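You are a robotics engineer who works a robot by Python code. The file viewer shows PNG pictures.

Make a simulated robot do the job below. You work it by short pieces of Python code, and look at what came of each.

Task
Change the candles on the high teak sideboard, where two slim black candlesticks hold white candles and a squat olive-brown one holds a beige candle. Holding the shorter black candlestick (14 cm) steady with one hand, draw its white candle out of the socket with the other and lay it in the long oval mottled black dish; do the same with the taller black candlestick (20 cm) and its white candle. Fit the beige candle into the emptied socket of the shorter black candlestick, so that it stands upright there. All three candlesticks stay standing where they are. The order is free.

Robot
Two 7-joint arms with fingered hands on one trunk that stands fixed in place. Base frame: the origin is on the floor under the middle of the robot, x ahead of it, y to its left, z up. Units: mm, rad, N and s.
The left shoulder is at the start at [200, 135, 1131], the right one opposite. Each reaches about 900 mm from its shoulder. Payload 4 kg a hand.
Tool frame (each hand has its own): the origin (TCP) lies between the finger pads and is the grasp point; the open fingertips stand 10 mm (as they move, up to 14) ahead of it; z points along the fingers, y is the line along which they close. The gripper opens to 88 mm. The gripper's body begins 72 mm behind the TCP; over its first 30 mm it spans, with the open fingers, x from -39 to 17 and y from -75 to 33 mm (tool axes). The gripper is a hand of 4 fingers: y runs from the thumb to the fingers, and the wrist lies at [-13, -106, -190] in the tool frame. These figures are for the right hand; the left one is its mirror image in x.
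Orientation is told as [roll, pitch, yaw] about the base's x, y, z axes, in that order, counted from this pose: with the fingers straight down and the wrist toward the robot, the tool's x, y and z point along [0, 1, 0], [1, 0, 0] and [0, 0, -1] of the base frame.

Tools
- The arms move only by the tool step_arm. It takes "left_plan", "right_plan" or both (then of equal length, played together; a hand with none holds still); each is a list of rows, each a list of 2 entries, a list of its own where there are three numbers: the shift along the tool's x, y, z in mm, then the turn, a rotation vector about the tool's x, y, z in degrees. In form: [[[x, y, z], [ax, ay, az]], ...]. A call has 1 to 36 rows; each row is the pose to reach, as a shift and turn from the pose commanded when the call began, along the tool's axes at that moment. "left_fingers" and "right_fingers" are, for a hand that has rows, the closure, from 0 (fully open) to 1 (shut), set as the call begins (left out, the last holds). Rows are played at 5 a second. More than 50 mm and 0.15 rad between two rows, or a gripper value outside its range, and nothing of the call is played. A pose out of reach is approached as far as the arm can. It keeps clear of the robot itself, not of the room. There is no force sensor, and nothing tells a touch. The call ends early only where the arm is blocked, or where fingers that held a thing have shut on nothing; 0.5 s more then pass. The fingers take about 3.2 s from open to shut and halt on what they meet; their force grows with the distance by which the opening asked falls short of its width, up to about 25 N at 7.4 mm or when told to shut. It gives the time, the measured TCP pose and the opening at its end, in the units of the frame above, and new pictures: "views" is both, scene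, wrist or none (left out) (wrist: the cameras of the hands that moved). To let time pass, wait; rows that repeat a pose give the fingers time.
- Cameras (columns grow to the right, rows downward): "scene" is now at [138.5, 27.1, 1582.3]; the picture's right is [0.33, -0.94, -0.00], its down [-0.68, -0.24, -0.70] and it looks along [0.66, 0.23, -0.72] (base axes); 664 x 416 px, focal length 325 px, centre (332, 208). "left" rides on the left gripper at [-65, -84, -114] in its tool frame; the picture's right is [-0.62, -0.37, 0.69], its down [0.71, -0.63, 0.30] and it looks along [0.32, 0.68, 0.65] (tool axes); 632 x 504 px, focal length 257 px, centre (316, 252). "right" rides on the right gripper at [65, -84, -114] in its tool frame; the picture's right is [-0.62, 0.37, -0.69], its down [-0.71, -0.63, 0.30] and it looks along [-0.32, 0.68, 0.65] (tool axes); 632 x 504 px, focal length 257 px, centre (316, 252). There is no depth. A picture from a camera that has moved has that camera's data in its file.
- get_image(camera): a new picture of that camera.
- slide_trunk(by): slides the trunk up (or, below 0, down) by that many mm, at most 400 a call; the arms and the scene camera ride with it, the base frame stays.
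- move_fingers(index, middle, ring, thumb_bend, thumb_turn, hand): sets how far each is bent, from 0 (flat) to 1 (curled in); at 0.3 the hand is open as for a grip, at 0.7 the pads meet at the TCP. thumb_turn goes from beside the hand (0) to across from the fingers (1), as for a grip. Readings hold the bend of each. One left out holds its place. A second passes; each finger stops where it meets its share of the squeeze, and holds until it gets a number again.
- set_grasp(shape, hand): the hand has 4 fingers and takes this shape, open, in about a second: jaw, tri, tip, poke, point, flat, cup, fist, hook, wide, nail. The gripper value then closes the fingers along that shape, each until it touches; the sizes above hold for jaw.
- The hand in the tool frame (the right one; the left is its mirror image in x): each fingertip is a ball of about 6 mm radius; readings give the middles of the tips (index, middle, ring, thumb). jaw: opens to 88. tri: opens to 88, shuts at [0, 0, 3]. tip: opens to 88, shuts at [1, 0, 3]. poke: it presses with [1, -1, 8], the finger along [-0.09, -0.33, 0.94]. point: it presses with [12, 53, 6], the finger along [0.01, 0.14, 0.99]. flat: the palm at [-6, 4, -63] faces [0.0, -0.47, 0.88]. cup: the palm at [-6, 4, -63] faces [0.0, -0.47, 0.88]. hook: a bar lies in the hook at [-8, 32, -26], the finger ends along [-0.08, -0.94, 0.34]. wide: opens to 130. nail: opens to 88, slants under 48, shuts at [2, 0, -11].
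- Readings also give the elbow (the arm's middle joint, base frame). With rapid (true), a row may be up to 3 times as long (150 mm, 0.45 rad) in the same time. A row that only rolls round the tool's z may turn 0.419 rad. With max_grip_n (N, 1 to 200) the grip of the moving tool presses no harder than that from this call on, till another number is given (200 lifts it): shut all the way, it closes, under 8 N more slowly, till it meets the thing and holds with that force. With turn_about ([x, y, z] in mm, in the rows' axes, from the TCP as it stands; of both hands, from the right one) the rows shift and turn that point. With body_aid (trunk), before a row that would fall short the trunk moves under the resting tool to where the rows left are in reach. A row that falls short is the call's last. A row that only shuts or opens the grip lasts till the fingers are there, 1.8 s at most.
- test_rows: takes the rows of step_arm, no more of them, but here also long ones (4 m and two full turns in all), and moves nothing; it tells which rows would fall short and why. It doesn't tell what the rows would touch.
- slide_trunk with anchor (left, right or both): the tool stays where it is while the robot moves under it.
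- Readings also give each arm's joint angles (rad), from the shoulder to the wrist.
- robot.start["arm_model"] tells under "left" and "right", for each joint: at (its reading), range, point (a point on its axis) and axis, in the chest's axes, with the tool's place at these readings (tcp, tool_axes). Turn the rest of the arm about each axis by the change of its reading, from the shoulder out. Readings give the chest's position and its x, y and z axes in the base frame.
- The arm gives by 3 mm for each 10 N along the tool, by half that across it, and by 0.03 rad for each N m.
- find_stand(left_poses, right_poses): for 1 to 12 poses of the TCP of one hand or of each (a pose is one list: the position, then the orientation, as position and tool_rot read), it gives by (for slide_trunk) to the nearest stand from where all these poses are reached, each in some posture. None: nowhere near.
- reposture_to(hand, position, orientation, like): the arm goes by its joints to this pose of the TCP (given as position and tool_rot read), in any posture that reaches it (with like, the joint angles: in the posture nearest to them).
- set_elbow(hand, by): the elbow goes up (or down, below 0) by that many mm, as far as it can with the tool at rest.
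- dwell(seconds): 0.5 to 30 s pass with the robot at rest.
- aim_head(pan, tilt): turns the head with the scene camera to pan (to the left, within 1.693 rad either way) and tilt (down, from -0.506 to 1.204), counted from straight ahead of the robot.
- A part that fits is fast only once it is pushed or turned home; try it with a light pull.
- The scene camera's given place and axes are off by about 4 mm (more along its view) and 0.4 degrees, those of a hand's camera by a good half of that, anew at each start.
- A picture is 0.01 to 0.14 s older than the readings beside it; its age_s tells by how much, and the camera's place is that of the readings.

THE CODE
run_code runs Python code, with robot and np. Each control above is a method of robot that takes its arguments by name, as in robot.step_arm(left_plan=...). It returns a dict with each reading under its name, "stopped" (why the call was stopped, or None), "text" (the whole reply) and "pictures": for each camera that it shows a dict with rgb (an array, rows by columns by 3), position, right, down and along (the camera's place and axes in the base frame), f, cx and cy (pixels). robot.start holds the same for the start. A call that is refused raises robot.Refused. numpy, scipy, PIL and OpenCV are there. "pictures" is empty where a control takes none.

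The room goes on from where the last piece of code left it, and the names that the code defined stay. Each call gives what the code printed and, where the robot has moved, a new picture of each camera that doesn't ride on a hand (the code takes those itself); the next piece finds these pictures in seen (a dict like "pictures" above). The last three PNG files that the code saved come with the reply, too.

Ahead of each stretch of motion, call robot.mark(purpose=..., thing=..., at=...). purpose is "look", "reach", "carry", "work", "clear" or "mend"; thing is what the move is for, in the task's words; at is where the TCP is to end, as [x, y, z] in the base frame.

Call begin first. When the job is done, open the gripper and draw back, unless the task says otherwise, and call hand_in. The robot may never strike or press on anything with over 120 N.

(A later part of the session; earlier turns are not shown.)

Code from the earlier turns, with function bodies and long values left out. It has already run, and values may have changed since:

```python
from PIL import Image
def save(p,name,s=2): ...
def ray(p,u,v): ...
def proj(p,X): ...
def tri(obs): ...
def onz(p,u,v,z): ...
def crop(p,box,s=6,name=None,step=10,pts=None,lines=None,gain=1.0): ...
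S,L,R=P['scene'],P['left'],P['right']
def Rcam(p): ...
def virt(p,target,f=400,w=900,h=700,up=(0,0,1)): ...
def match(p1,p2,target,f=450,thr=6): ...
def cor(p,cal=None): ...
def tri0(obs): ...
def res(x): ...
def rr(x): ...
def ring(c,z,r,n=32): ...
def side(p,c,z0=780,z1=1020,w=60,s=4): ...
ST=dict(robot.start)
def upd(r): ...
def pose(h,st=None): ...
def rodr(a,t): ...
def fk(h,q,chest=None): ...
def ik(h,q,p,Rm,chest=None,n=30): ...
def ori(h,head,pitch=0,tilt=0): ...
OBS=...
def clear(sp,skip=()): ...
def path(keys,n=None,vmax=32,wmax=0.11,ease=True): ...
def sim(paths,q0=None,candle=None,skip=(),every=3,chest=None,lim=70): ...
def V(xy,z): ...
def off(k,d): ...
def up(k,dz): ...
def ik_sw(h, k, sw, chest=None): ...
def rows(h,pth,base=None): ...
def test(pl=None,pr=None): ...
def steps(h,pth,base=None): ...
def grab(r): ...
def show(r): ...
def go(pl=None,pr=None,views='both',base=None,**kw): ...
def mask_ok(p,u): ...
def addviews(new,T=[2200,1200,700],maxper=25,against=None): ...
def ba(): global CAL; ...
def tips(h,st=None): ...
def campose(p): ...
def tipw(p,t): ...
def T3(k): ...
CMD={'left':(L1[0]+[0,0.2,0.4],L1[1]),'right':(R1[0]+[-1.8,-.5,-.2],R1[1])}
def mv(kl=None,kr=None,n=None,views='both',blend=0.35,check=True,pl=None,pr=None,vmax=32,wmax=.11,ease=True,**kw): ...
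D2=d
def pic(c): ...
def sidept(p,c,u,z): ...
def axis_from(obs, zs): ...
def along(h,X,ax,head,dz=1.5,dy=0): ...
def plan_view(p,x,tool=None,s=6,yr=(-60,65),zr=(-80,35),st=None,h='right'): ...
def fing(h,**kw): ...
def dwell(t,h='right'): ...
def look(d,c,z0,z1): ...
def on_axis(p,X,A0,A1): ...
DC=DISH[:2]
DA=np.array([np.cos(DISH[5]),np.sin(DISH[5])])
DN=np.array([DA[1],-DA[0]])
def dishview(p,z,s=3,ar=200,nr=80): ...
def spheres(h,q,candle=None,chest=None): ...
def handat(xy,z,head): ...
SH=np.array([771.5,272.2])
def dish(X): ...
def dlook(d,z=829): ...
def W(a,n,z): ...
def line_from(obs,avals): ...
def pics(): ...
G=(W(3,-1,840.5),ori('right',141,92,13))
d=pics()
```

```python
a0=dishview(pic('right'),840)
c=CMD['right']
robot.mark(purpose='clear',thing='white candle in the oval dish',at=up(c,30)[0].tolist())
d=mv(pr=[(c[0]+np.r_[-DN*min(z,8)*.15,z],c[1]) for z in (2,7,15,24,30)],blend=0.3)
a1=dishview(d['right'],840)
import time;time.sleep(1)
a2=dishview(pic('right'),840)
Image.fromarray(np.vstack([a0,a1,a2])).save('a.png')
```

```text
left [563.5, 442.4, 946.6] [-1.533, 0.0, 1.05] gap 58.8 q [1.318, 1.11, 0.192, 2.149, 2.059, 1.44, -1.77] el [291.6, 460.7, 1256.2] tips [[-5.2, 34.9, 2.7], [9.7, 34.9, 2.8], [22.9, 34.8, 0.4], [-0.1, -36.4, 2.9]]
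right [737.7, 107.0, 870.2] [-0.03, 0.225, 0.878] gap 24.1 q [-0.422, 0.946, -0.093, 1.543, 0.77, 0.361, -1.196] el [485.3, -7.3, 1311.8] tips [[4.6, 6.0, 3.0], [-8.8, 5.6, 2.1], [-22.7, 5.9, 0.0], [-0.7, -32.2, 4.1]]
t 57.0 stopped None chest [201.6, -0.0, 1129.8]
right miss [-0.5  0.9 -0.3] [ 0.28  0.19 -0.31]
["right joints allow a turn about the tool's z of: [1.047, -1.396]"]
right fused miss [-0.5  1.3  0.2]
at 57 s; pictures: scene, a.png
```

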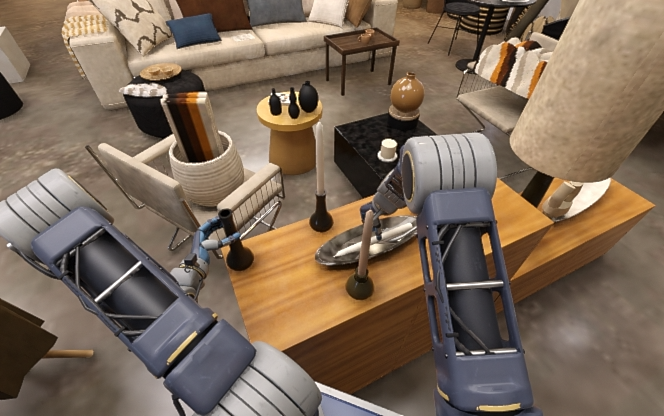

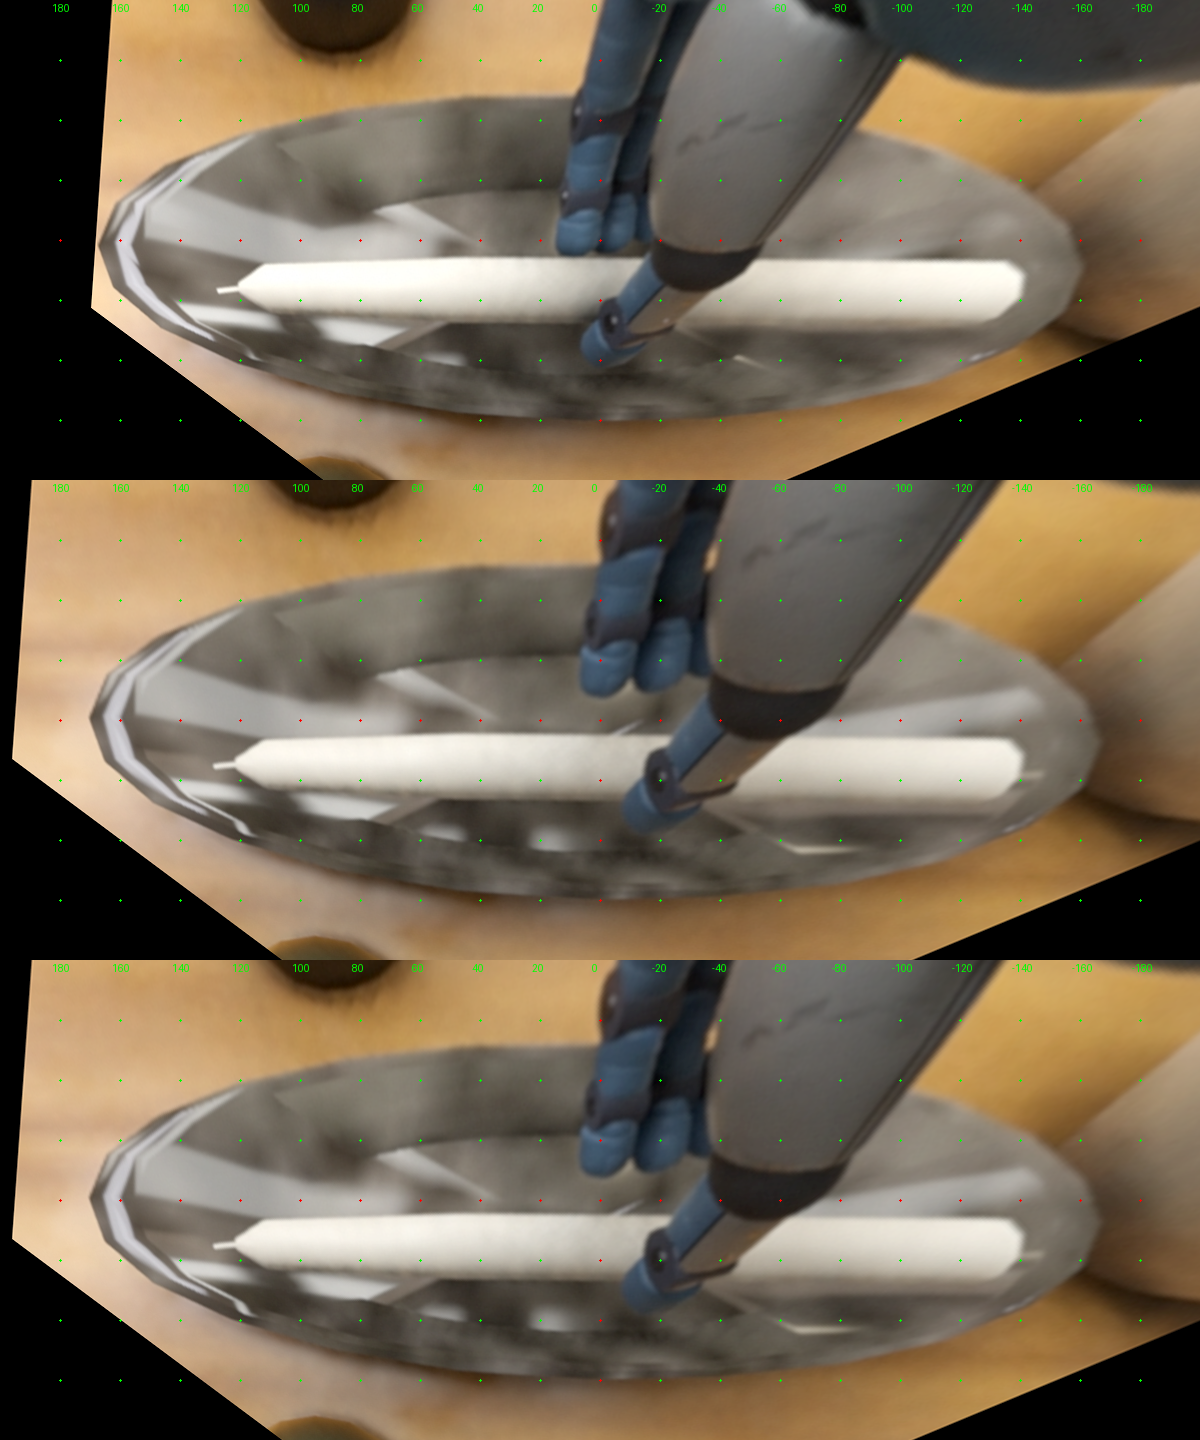

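```python
s2,Rc=cor(D2['scene']),cor(R)
print(tri([(s2,450.5,148),(Rc,322.5,190)]),tri([(s2,467.5,142.5),(Rc,341,196)]),tri([(s2,430,178),(Rc,277,207)]))
OBS['vase']=(np.array([908.,-32]),800,1045,36);OBS['vaseb']=(np.array([925.,-55]),830,860,58);OBS['vase2']=(np.array([965.,-95]),800,1045,40)
for k in OBS:
    if k[:5]=='short': OBS[k]=(SH,*OBS[k][1:])
    if k[:4]=='tall': OBS[k]=(np.array([561.,440]),*OBS[k][1:])
for i,a in enumerate((-120,-60,0,60,120)): OBS['dish%d'%i]=(DC+a*DA,800,800,52)
Ls=off((V(SH,908),ori('left',-25,4)),[0,2.5,1.5]);Rs=handat(SH,1043,124)
kl=[(np.array([528,456,945.]),ori('left',-32,3)),(np.array([502,395,940.]),ori('left',-36,4)),(np.array([545,340,932.]),ori('left',-28,5)),(np.array([650,316,922.]),ori('left',-22,6)),off(Ls,[0,0,-45]),Ls]
kr=[(W(10,22,935),ori('right',134,58,8)),(off(Rs,[0,-2,-78])[0]+[0,0,-28],ori('right',126,13)),off(Rs,[-4,0,-40]),Rs]
n=26
pl=path([CMD['left']]+kl,n);pr=path([CMD['right']]+kr,n);print(steps('left',pl,CMD['left']),steps('right',pr,CMD['right']))
q=sim({'left':pl,'right':pr},every=4)
print(robot.test_rows(left_plan=rows('left',pl,CMD['left']),right_plan=rows('right',pr,CMD['right']))['text'])
```

```text
(array([ 921.4,  -44.3, 1068.7]), [array([-0.2,  0.4]), array([ 0.4, -0.3])]) (array([ 965.6,  -86.6, 1068. ]), [array([-0.1,  0.2]), array([ 0.2, -0.2])]) (array([ 831.9,   -9. , 1025.3]), [array([-1. ,  0.4]), array([1.3, 0.4])])
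(np.float64(22.149307357308526), 0.046654106055512214) (np.float64(18.67208993426732), 0.09571939651821305)
1 l [545. 452. 945.] q [ 1.35  1.1   0.16  2.13  1.99  1.44 -1.73] el [ 282.  463. 1260.] err 0 dq 0.05
1 r [739. 107. 879.] q [-0.39  0.95 -0.07  1.51  0.78  0.43 -1.19] el [ 493.  -19. 1310.] err 0 dq 0.05
5 l [504. 413. 942.] q [ 1.38  1.1   0.09  2.23  1.85  1.49 -1.81] el [ 267.  466. 1261.] err 0 dq 0.05
5 r [745. 116. 911.] q [-0.26  0.98 -0.    1.39  0.86  0.7  -1.12] el [ 509.  -54. 1302.] err 0 dq 0.06
9 l [531. 349. 934.] q [ 1.31  1.17  0.2   2.42  2.09  1.55 -2.09] el [ 295.  468. 1237.] err 0 dq 0.10
9 r [752. 133. 942.] q [-0.16  1.04  0.08  1.26  0.95  0.92 -1.02] el [ 525.  -80. 1281.] err 0 dq 0.05
13 l [593. 327. 927.] q [ 1.2   1.24  0.37  2.41  2.4   1.59 -2.21] el [ 342.  457. 1216.] err 0 dq 0.08
13 r [767. 172. 971.] q [-0.12  1.13  0.17  1.12  1.08  1.03 -0.9 ] el [ 539.  -90. 1251.] err 0 dq 0.04
17 l [664. 312. 920.] q [ 1.07  1.27  0.5   2.28  2.61  1.53 -2.23] el [ 385.  438. 1204.] err 0 dq 0.04
17 r [ 780.  223. 1001.] q [-0.11  1.23  0.29  1.02  1.24  1.06 -0.79] el [ 548.  -86. 1218.] err 0 dq 0.04
21 l [731. 294. 911.] q [ 0.97  1.33  0.56  2.09  2.66  1.43 -2.2 ] el [ 419.  418. 1186.] err 0 dq 0.05
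21 r [ 771.  267. 1034.] q [-0.1   1.29  0.44  1.04  1.42  1.06 -0.77] el [ 553.  -84. 1198.] err 0 dq 0.06
25 l [774. 274. 908.] q [ 0.88  1.36  0.61  1.98  2.74  1.38 -2.21] el [ 444.  399. 1175.] err 0 dq 0.01
25 r [ 740.  311. 1043.] q [-0.14  1.26  0.5   1.15  1.51  0.99 -0.86] el [ 548.  -69. 1210.] err 0 dq 0.01
  clear {('left', 'tall'): (6, 'fing', 5), ('right', 'beige'): (21, 'cam', 0), ('right', 'dish1'): (32, 'fing', 0), ('right', 'dish2'): (17, 'fing', 0), ('right', 'dish3'): (30, 'fing', 0), ('right', 'top'): (53, 'fing', 0), 'self': (70, 'cam', 'fing', 25), ('left', 'tallb'): (55, 'fing', 10), ('right', 'vase'): (18, 'wrist', 15), ('right', 'short'): (56, 'fing', 16), ('right', 'shortc'): (-11, 'hand', 25), ('left', 'top'): (53, 'wrist', 24), ('left', 'short'): (21, 'fing', 25), ('left', 'shortb'): (42, 'fing', 25), ('left', 'shortc'): (34, 'fing', 25), ('left', 'dish4'): (42, 'hand', 25)}
every row is in reach
left fingertips at the last pose, as now bent (base frame): [[791.0, 304.0, 914.0], [791.0, 305.0, 900.0], [787.0, 306.0, 887.0], [761.0, 240.0, 909.0]]
right fingertips at the last pose, as now bent (base frame): [[744.0, 317.0, 1048.0], [744.0, 317.0, 1034.0], [746.0, 315.0, 1020.0], [711.0, 296.0, 1042.0]]
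at 57 s; pictures: scene
```

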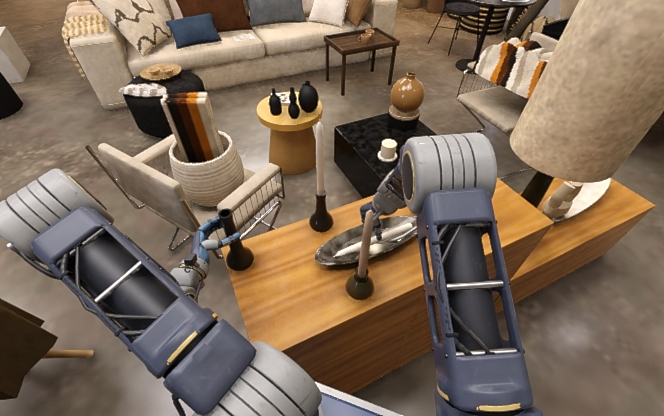

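```python
GP=np.array([0,4,-47.]);Rs=handat(SH,1044,123)
kl=[(np.array([518,459,945.]),ori('left',-32,3)),(np.array([490,400,940.]),ori('left',-36,4)),(np.array([538,336,932.]),ori('left',-28,5)),(np.array([650,314,922.]),ori('left',-22,6)),off(Ls,[0,0,-45]),Ls]
kr=[(W(20,28,935),ori('right',131,58,8)),(off(Rs,[0,-2,-66])[0]+[0,0,-24],ori('right',123,13)),off(Rs,[-4,0,-35]),Rs]
n=25
pl=path([CMD['left']]+kl,n);pr=path([CMD['right']]+kr,n)
q=sim({'left':pl,'right':pr},every=40)
robot.mark(purpose='reach',thing='shorter black candlestick and its white candle',at=Rs[0].tolist())
d=mv(pl=pl,pr=pr,left_fingers=0.36,right_fingers=0.42)
look(d,SH,830,1180)
```

```text
24 l [774. 274. 908.] q [ 0.89  1.37  0.62  1.98  2.73  1.37 -2.22] el [ 443.  401. 1174.] err 0 dq 0.01
24 r [ 743.  309. 1044.] q [-0.13  1.25  0.51  1.16  1.52  0.97 -0.88] el [ 548.  -72. 1212.] err 0 dq 0.01
  clear {('left', 'tall'): (17, 'fing', 6), ('right', 'beige'): (21, 'cam', 0), ('right', 'dish1'): (32, 'fing', 0), ('right', 'dish2'): (17, 'fing', 0), ('right', 'dish3'): (30, 'fing', 0), ('right', 'top'): (53, 'fing', 0), 'self': (72, 'cam', 'fing', 24), ('left', 'tallb'): (57, 'fing', 11), ('right', 'vase'): (41, 'wrist', 14), ('right', 'short'): (53, 'fing', 15), ('right', 'shortc'): (-8, 'hand', 24), ('left', 'top'): (53, 'wrist', 23), ('left', 'short'): (21, 'fing', 24), ('left', 'shortc'): (34, 'fing', 24), ('left', 'shortb'): (42, 'fing', 24), ('left', 'dish4'): (42, 'hand', 24)}
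left [773.6, 274.4, 909.5] [-1.501, 0.003, 1.139] gap 56.5 q [0.892, 1.36, 0.62, 1.986, 2.74, 1.379, -2.222] el [441.0, 405.0, 1178.5] tips [[-5.2, 34.2, 2.6], [9.1, 34.3, 3.4], [22.9, 34.8, 0.4], [0.0, -34.9, 3.2]]
right [741.8, 308.3, 1043.5] [1.572, -0.003, 0.577] gap 49.9 q [-0.119, 1.25, 0.524, 1.176, 1.52, 0.967, -0.892] el [545.0, -75.1, 1215.8] tips [[5.0, 32.0, 2.7], [-10.5, 30.5, 2.7], [-23.7, 30.7, 0.0], [0.2, -32.3, 2.0]]
t 62.4 stopped None chest [202.1, 0.7, 1129.7]
left miss [-0.3  0.6  1.6] [-0.16  0.07  0.26]
right miss [-0.7 -1.1 -0.5] [ 0.15 -0.11  0.06]
["left joints allow a turn about the tool's z of: [1.571, -0.175]", "right joints allow a turn about the tool's z of: [1.396, -0.873]"]
left fused miss [-0.1  0.3  1.4]
right fused miss [-0.7  0.2 -0.3]
at 62 s; pictures: scene, a.png, b.png, c.png
```

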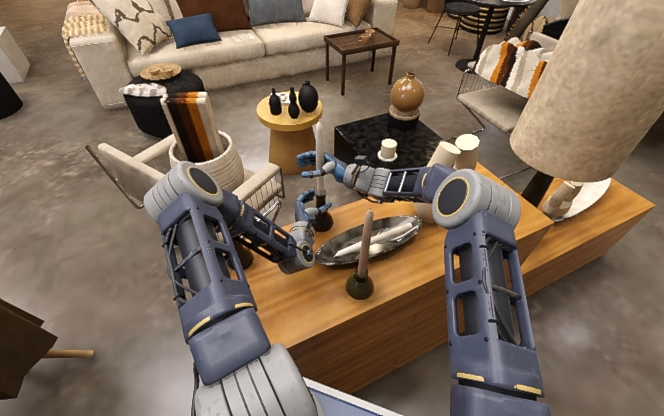

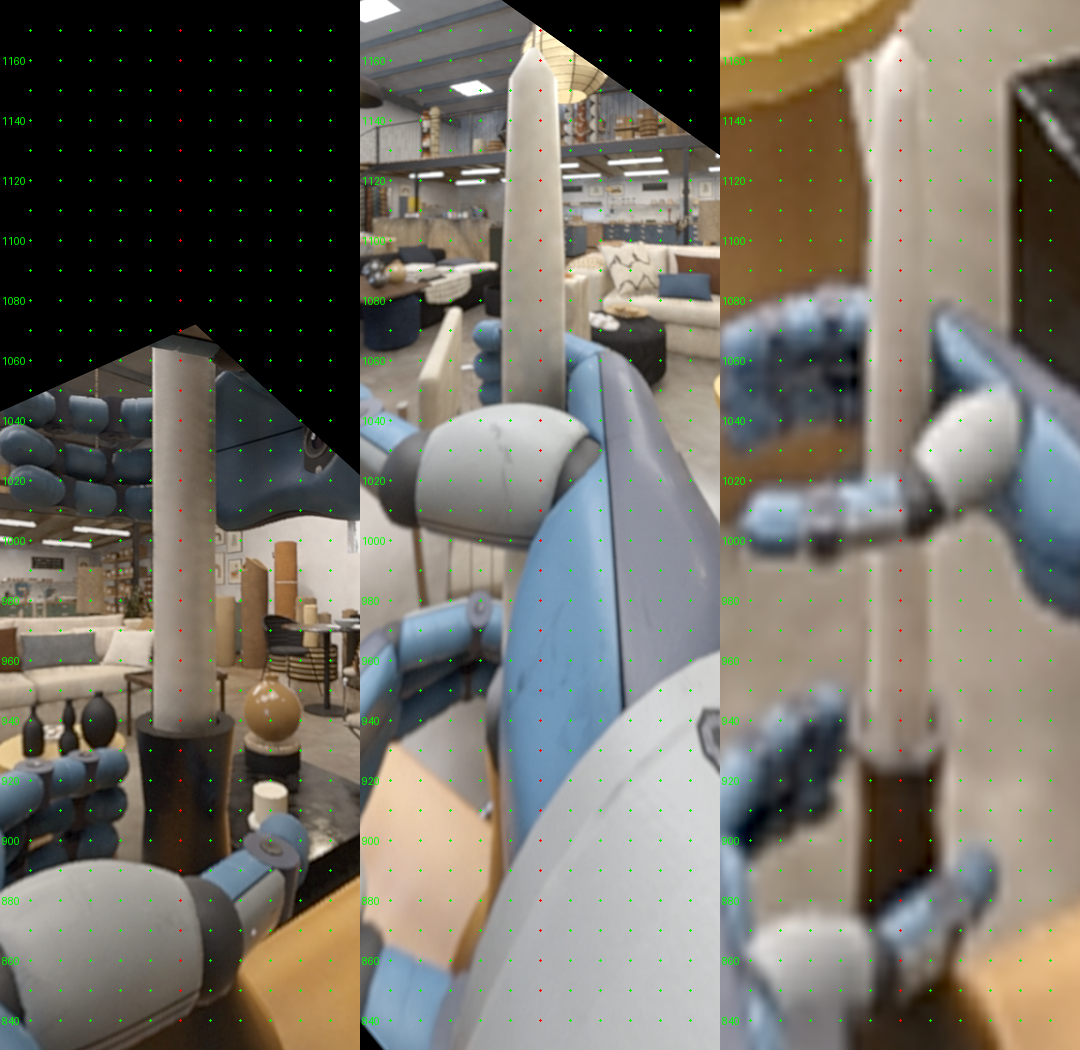

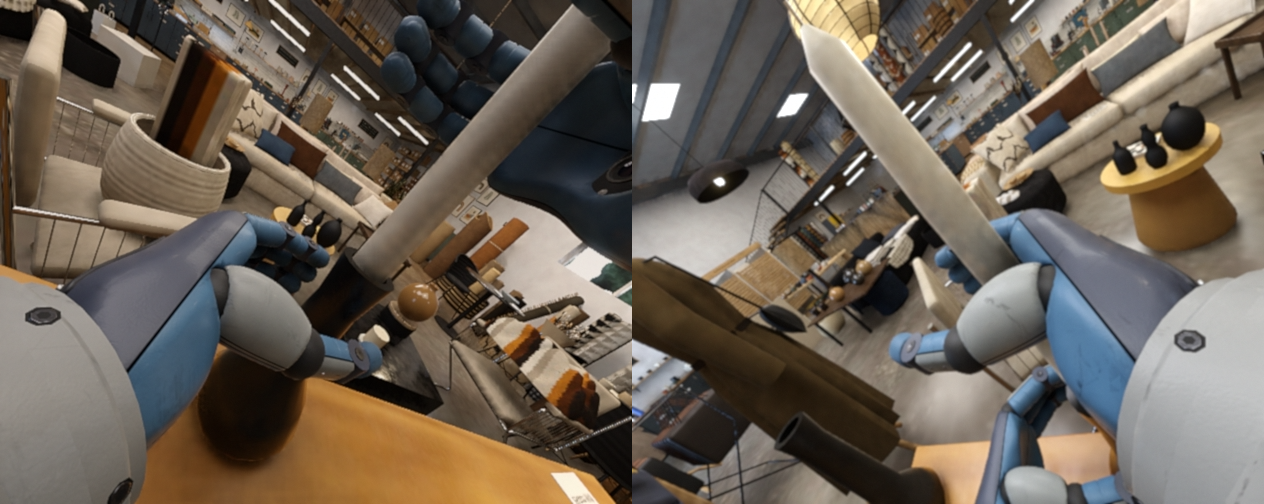

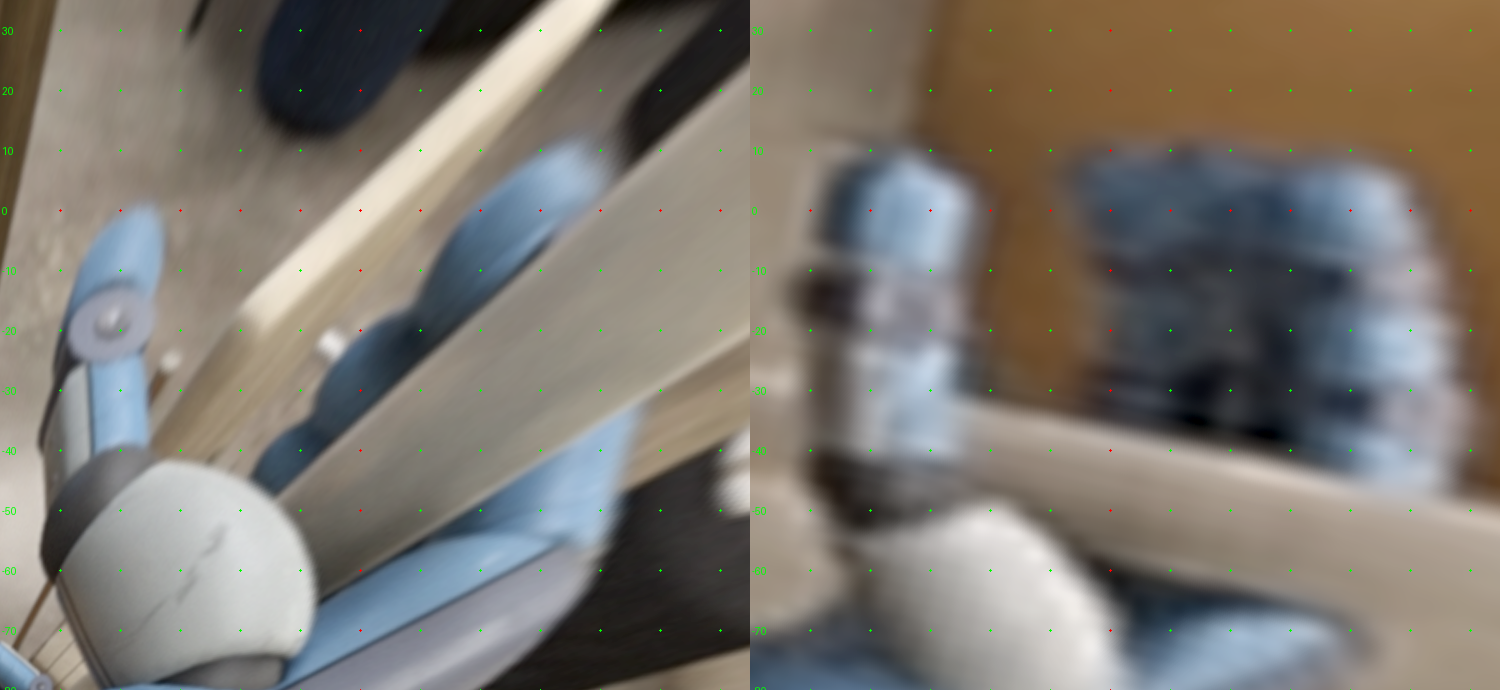

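```python
D12=d
G=off(CMD['left'],[0,-2.6,-0.6])
robot.mark(purpose='reach',thing='shorter black candlestick (hold it steady)',at=G[0].tolist())
d=mv(pl=[G]*7,left_fingers=1.0,max_grip_n=15,blend=0);d['right']=pic('right')
print(ST['left_bend']);look(d,SH,830,1180)
```

```text
left [773.0, 271.7, 909.1] [-1.506, -0.002, 1.133] gap 27.2 q [0.89, 1.36, 0.616, 1.993, 2.731, 1.386, -2.222] el [443.9, 401.1, 1174.4] tips [[-5.0, 19.3, 3.3], [8.7, 18.5, 2.2], [22.4, 16.8, 0.9], [-0.3, -19.0, 2.1]]
right [741.9, 308.1, 1043.6] [1.572, -0.003, 0.577] gap 49.9 q [-0.119, 1.25, 0.524, 1.176, 1.52, 0.967, -0.892] el [545.0, -75.1, 1215.8] tips [[5.0, 32.0, 2.7], [-10.5, 30.5, 2.7], [-23.7, 30.7, 0.0], [0.2, -32.3, 2.0]]
t 64.2 stopped None chest [202.2, 0.7, 1129.7]
left miss [ 0.8 -0.1  0.7] [ 0.06 -0.33 -0.16]
["left joints allow a turn about the tool's z of: [1.571, -0.175]"]
left fused miss [ 0.6 -0.4  0.7]
[0.58, 0.59, 0.6, 0.58, 1.0]
at 64 s; pictures: scene, a.png, b.png, c.png
```

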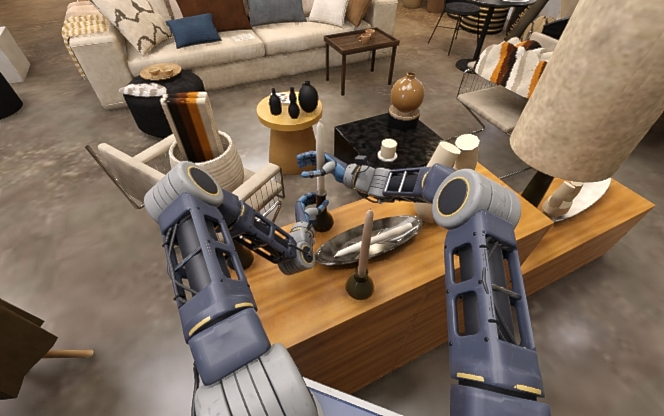

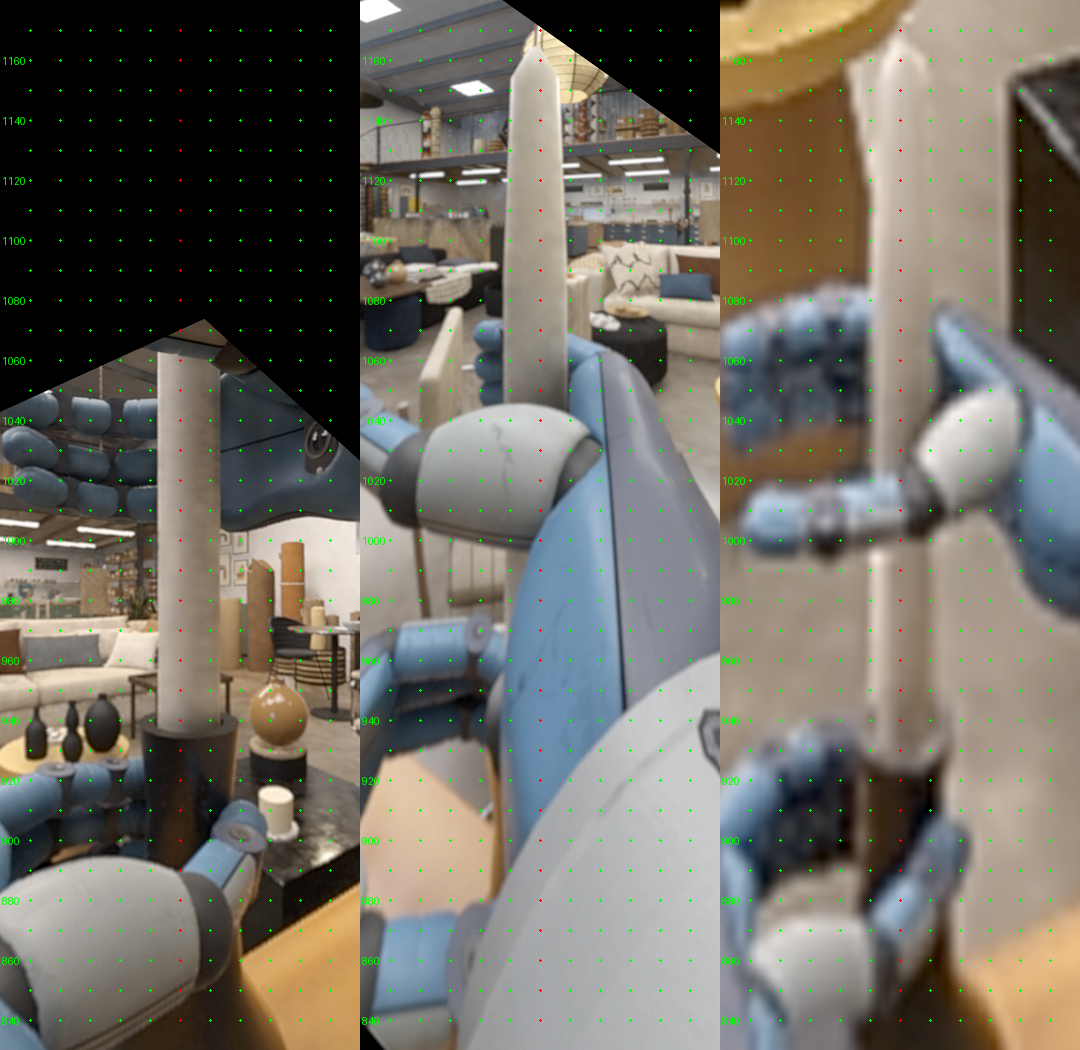

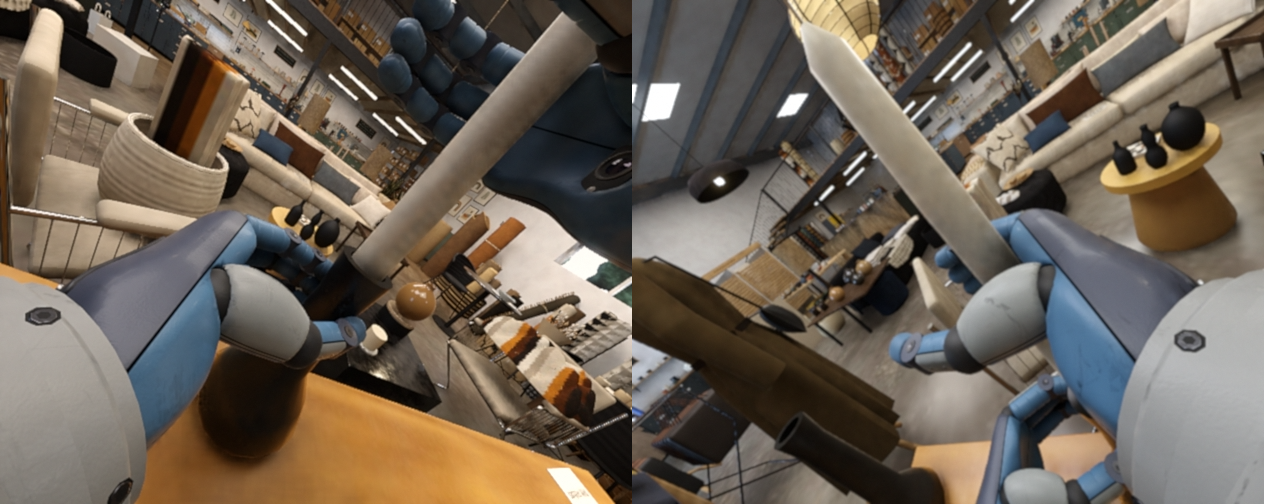

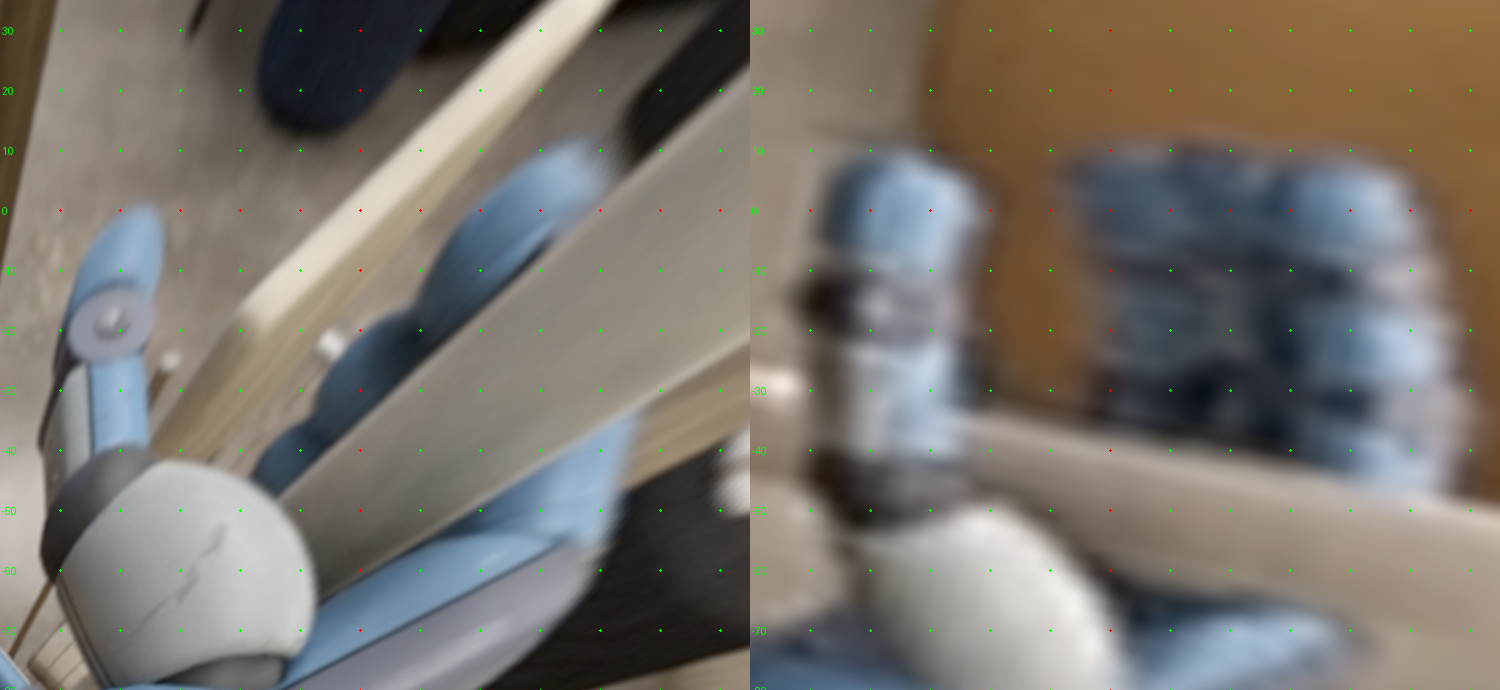

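```python
robot.mark(purpose='reach',thing='white candle of the shorter black candlestick',at=CMD['right'][0].tolist())
def wrap():
    fing('right',index=1.0,middle=1.0,ring=1.0)
    for i in range(6):
        b=list(ST['right_bend']);dwell(0.7)
        if np.abs(np.array(b)-ST['right_bend'])[:3].max()<0.015 or min(ST['right_bend'][:3])>=0.96: break
wrap()
print(ST['left_finger_gap'],ST['left_fingertips'])
d=pics();look(d,SH,830,1180)
```

```text
65.5 None [0.77, 0.77, 0.76, 0.55, 1.0] 15.0 [[4.5, -3.6, -7.1], [-7.9, -1.6, -9.3], [-21.4, -3.5, -10.2], [0.2, -32.3, 2.0]] [741.9, 308.1, 1043.6]
66.2 [0.83, 0.87, 0.85, 0.4, 1.0] 12.0 [[2.8, -14.5, -17.3], [-8.5, -13.3, -27.2], [-18.9, -17.6, -26.5], [0.2, -32.3, 2.0]] [741.9, 308.1, 1043.5]
66.9 [0.86, 0.93, 0.91, 0.4, 1.0] 16.6 [[3.2, -15.8, -23.2], [-8.6, -14.3, -38.0], [-19.3, -18.8, -37.9], [0.2, -32.3, 2.0]] [741.9, 308.1, 1043.6]
67.6 [0.9, 0.97, 0.94, 0.4, 1.0] 22.6 [[3.9, -14.8, -30.3], [-6.9, -9.2, -44.4], [-19.1, -15.9, -43.9], [0.2, -32.3, 2.0]] [741.9, 308.2, 1043.6]
68.3 [0.93, 0.99, 0.98, 0.4, 1.0] 29.6 [[3.6, -12.8, -37.5], [-8.8, -6.4, -45.3], [-19.8, -10.5, -50.1], [0.2, -32.3, 2.0]] [741.7, 308.3, 1043.7]
69.0 [0.96, 0.99, 0.99, 0.41, 1.0] 36.1 [[4.1, -9.3, -42.8], [-6.9, -7.5, -47.1], [-21.6, -8.6, -51.8], [0.2, -32.3, 2.0]] [741.7, 308.2, 1043.6]
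24.5 [[-4.2, 18.2, 3.5], [8.7, 16.9, 3.4], [23.6, 16.3, -0.1], [-0.3, -19.0, 2.1]]
at 69 s; pictures: scene, a.png, b.png, c.png
```

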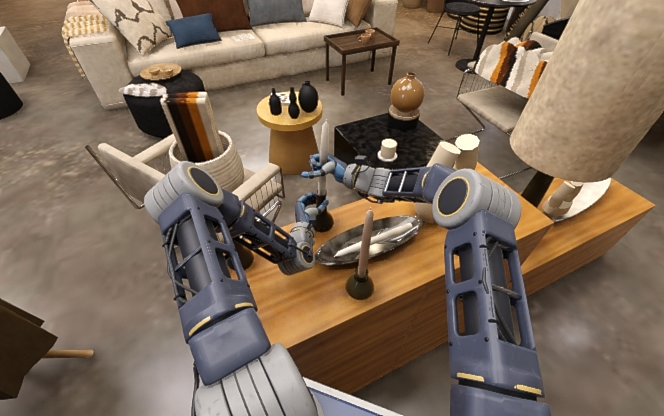

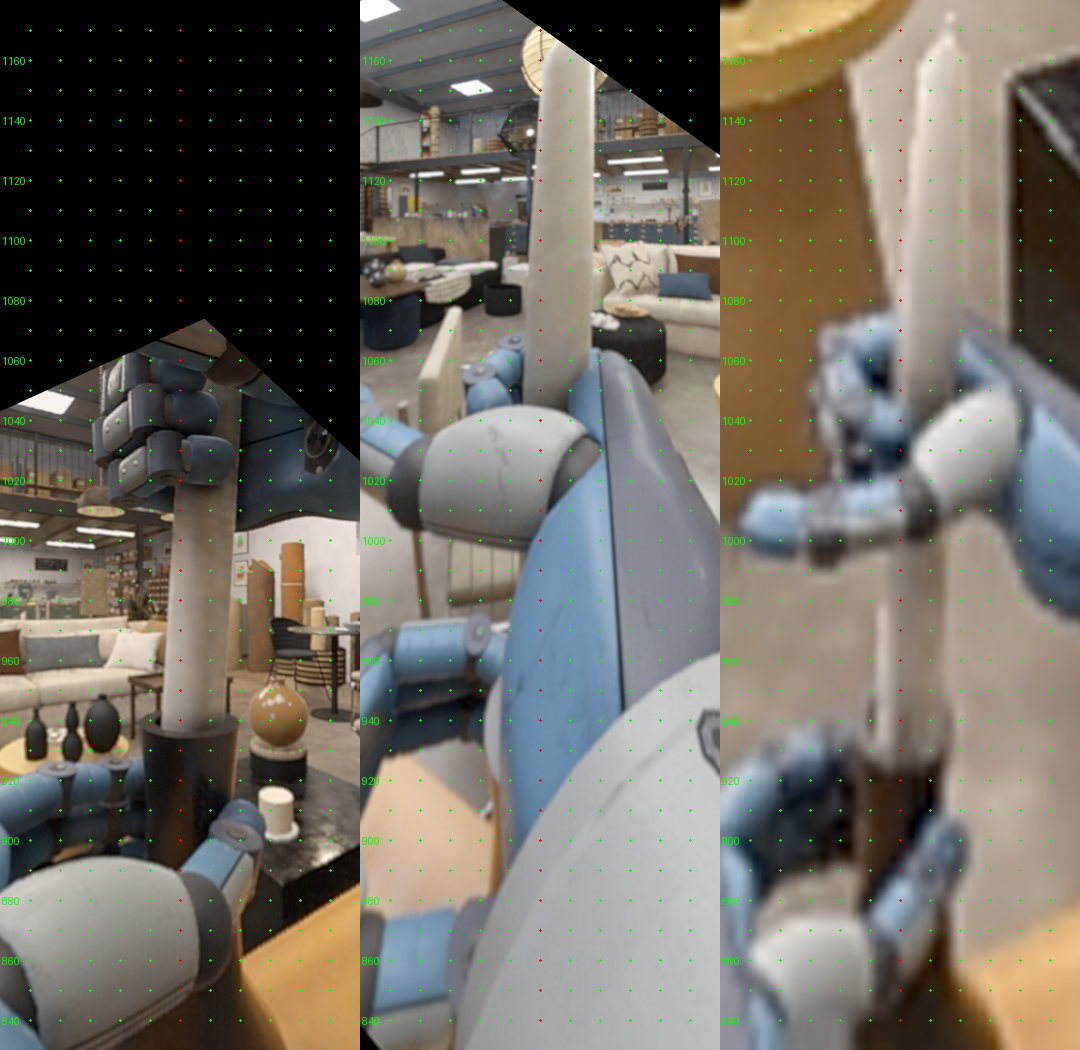

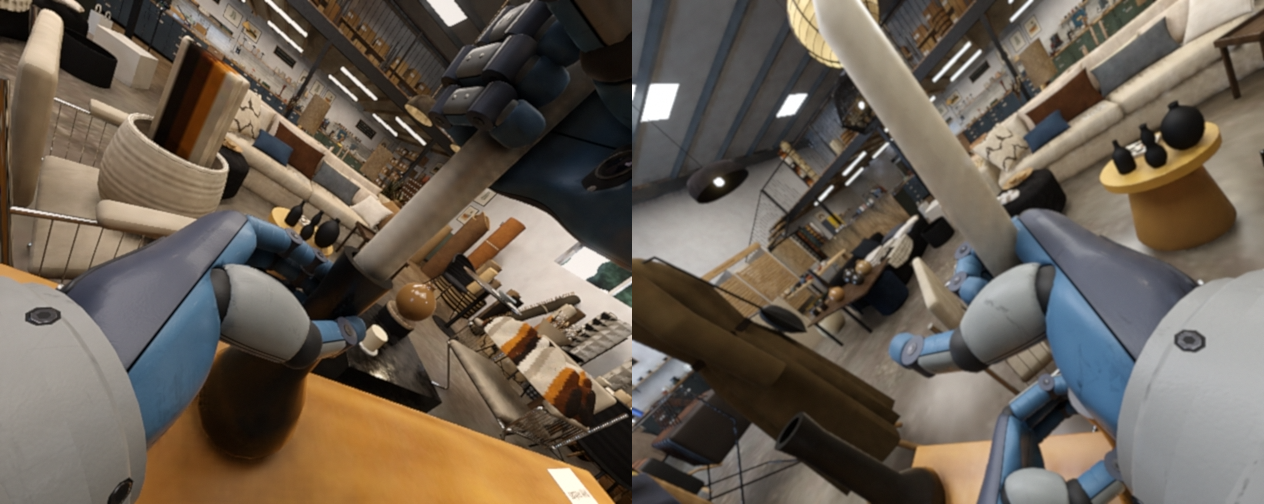

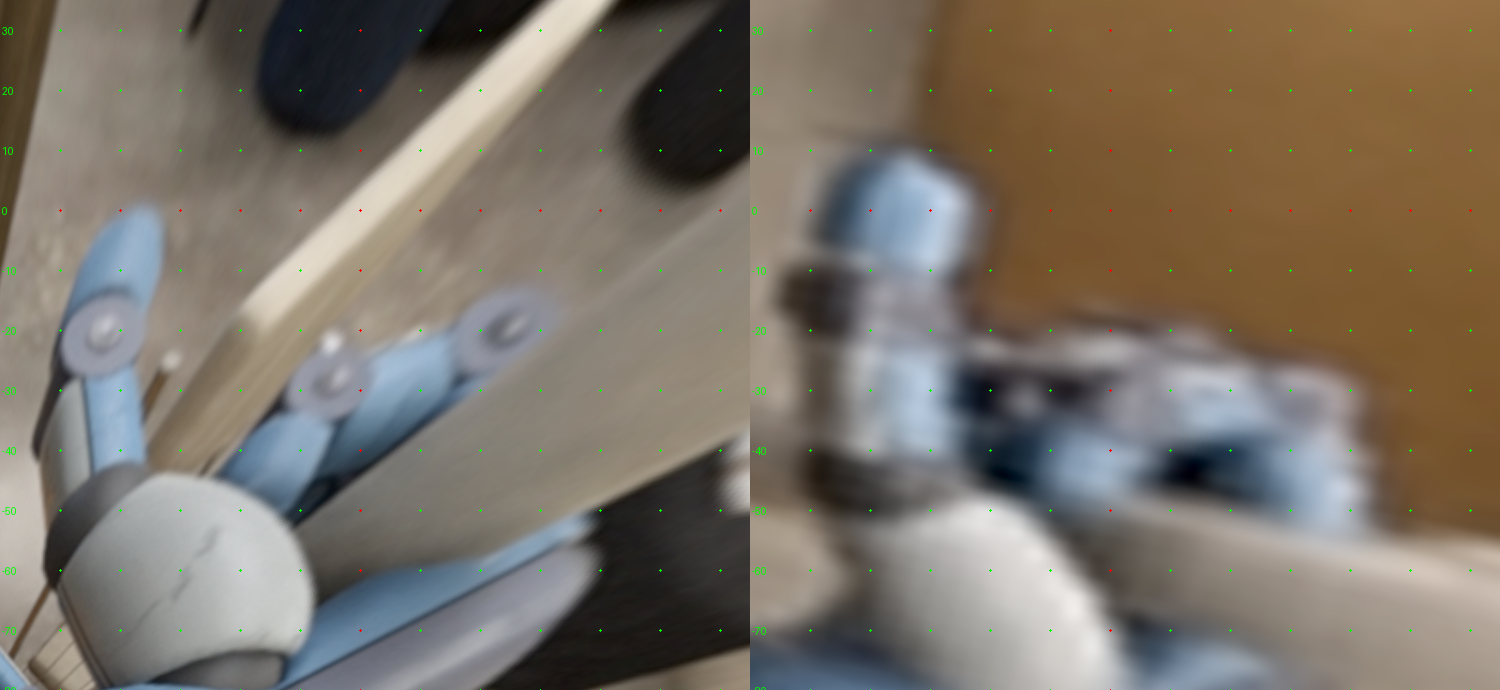

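```python
D13=d
c=CMD['right']
robot.mark(purpose='work',thing='white candle of the shorter black candlestick (draw it out)',at=up(c,48)[0].tolist())
d=mv(pr=[up(c,z) for z in (1,3,6,11,18,27,37,44,48)],blend=0.3);d['left']=pic('left')
print(ST['right_bend']);look(d,SH,870,1220)
```

```text
left [772.8, 271.9, 909.0] [-1.506, -0.004, 1.133] gap 23.7 q [0.89, 1.361, 0.616, 1.993, 2.731, 1.389, -2.224] el [443.9, 401.1, 1174.4] tips [[-3.8, 18.0, 3.2], [8.7, 16.9, 3.4], [23.6, 16.3, -0.1], [-0.3, -19.0, 2.1]]
right [743.9, 309.2, 1092.3] [1.572, -0.004, 0.575] gap 42.6 q [-0.106, 1.157, 0.538, 1.21, 1.515, 0.948, -0.827] el [539.5, -77.8, 1246.2] tips [[4.7, -5.1, -48.7], [-6.5, -6.0, -47.4], [-19.1, -9.0, -52.9], [0.2, -32.3, 2.0]]
t 71.3 stopped None chest [202.2, 0.8, 1129.7]
right miss [ 1.6 -0.3  0.4] [ 0.13 -0.12 -0.07]
["right joints allow a turn about the tool's z of: [1.396, -1.047]"]
right fused miss [1.3 0.2 0.7]
[1.0, 1.0, 1.0, 0.37, 1.0]
at 71 s; pictures: scene, a.png, b.png, c.png
```

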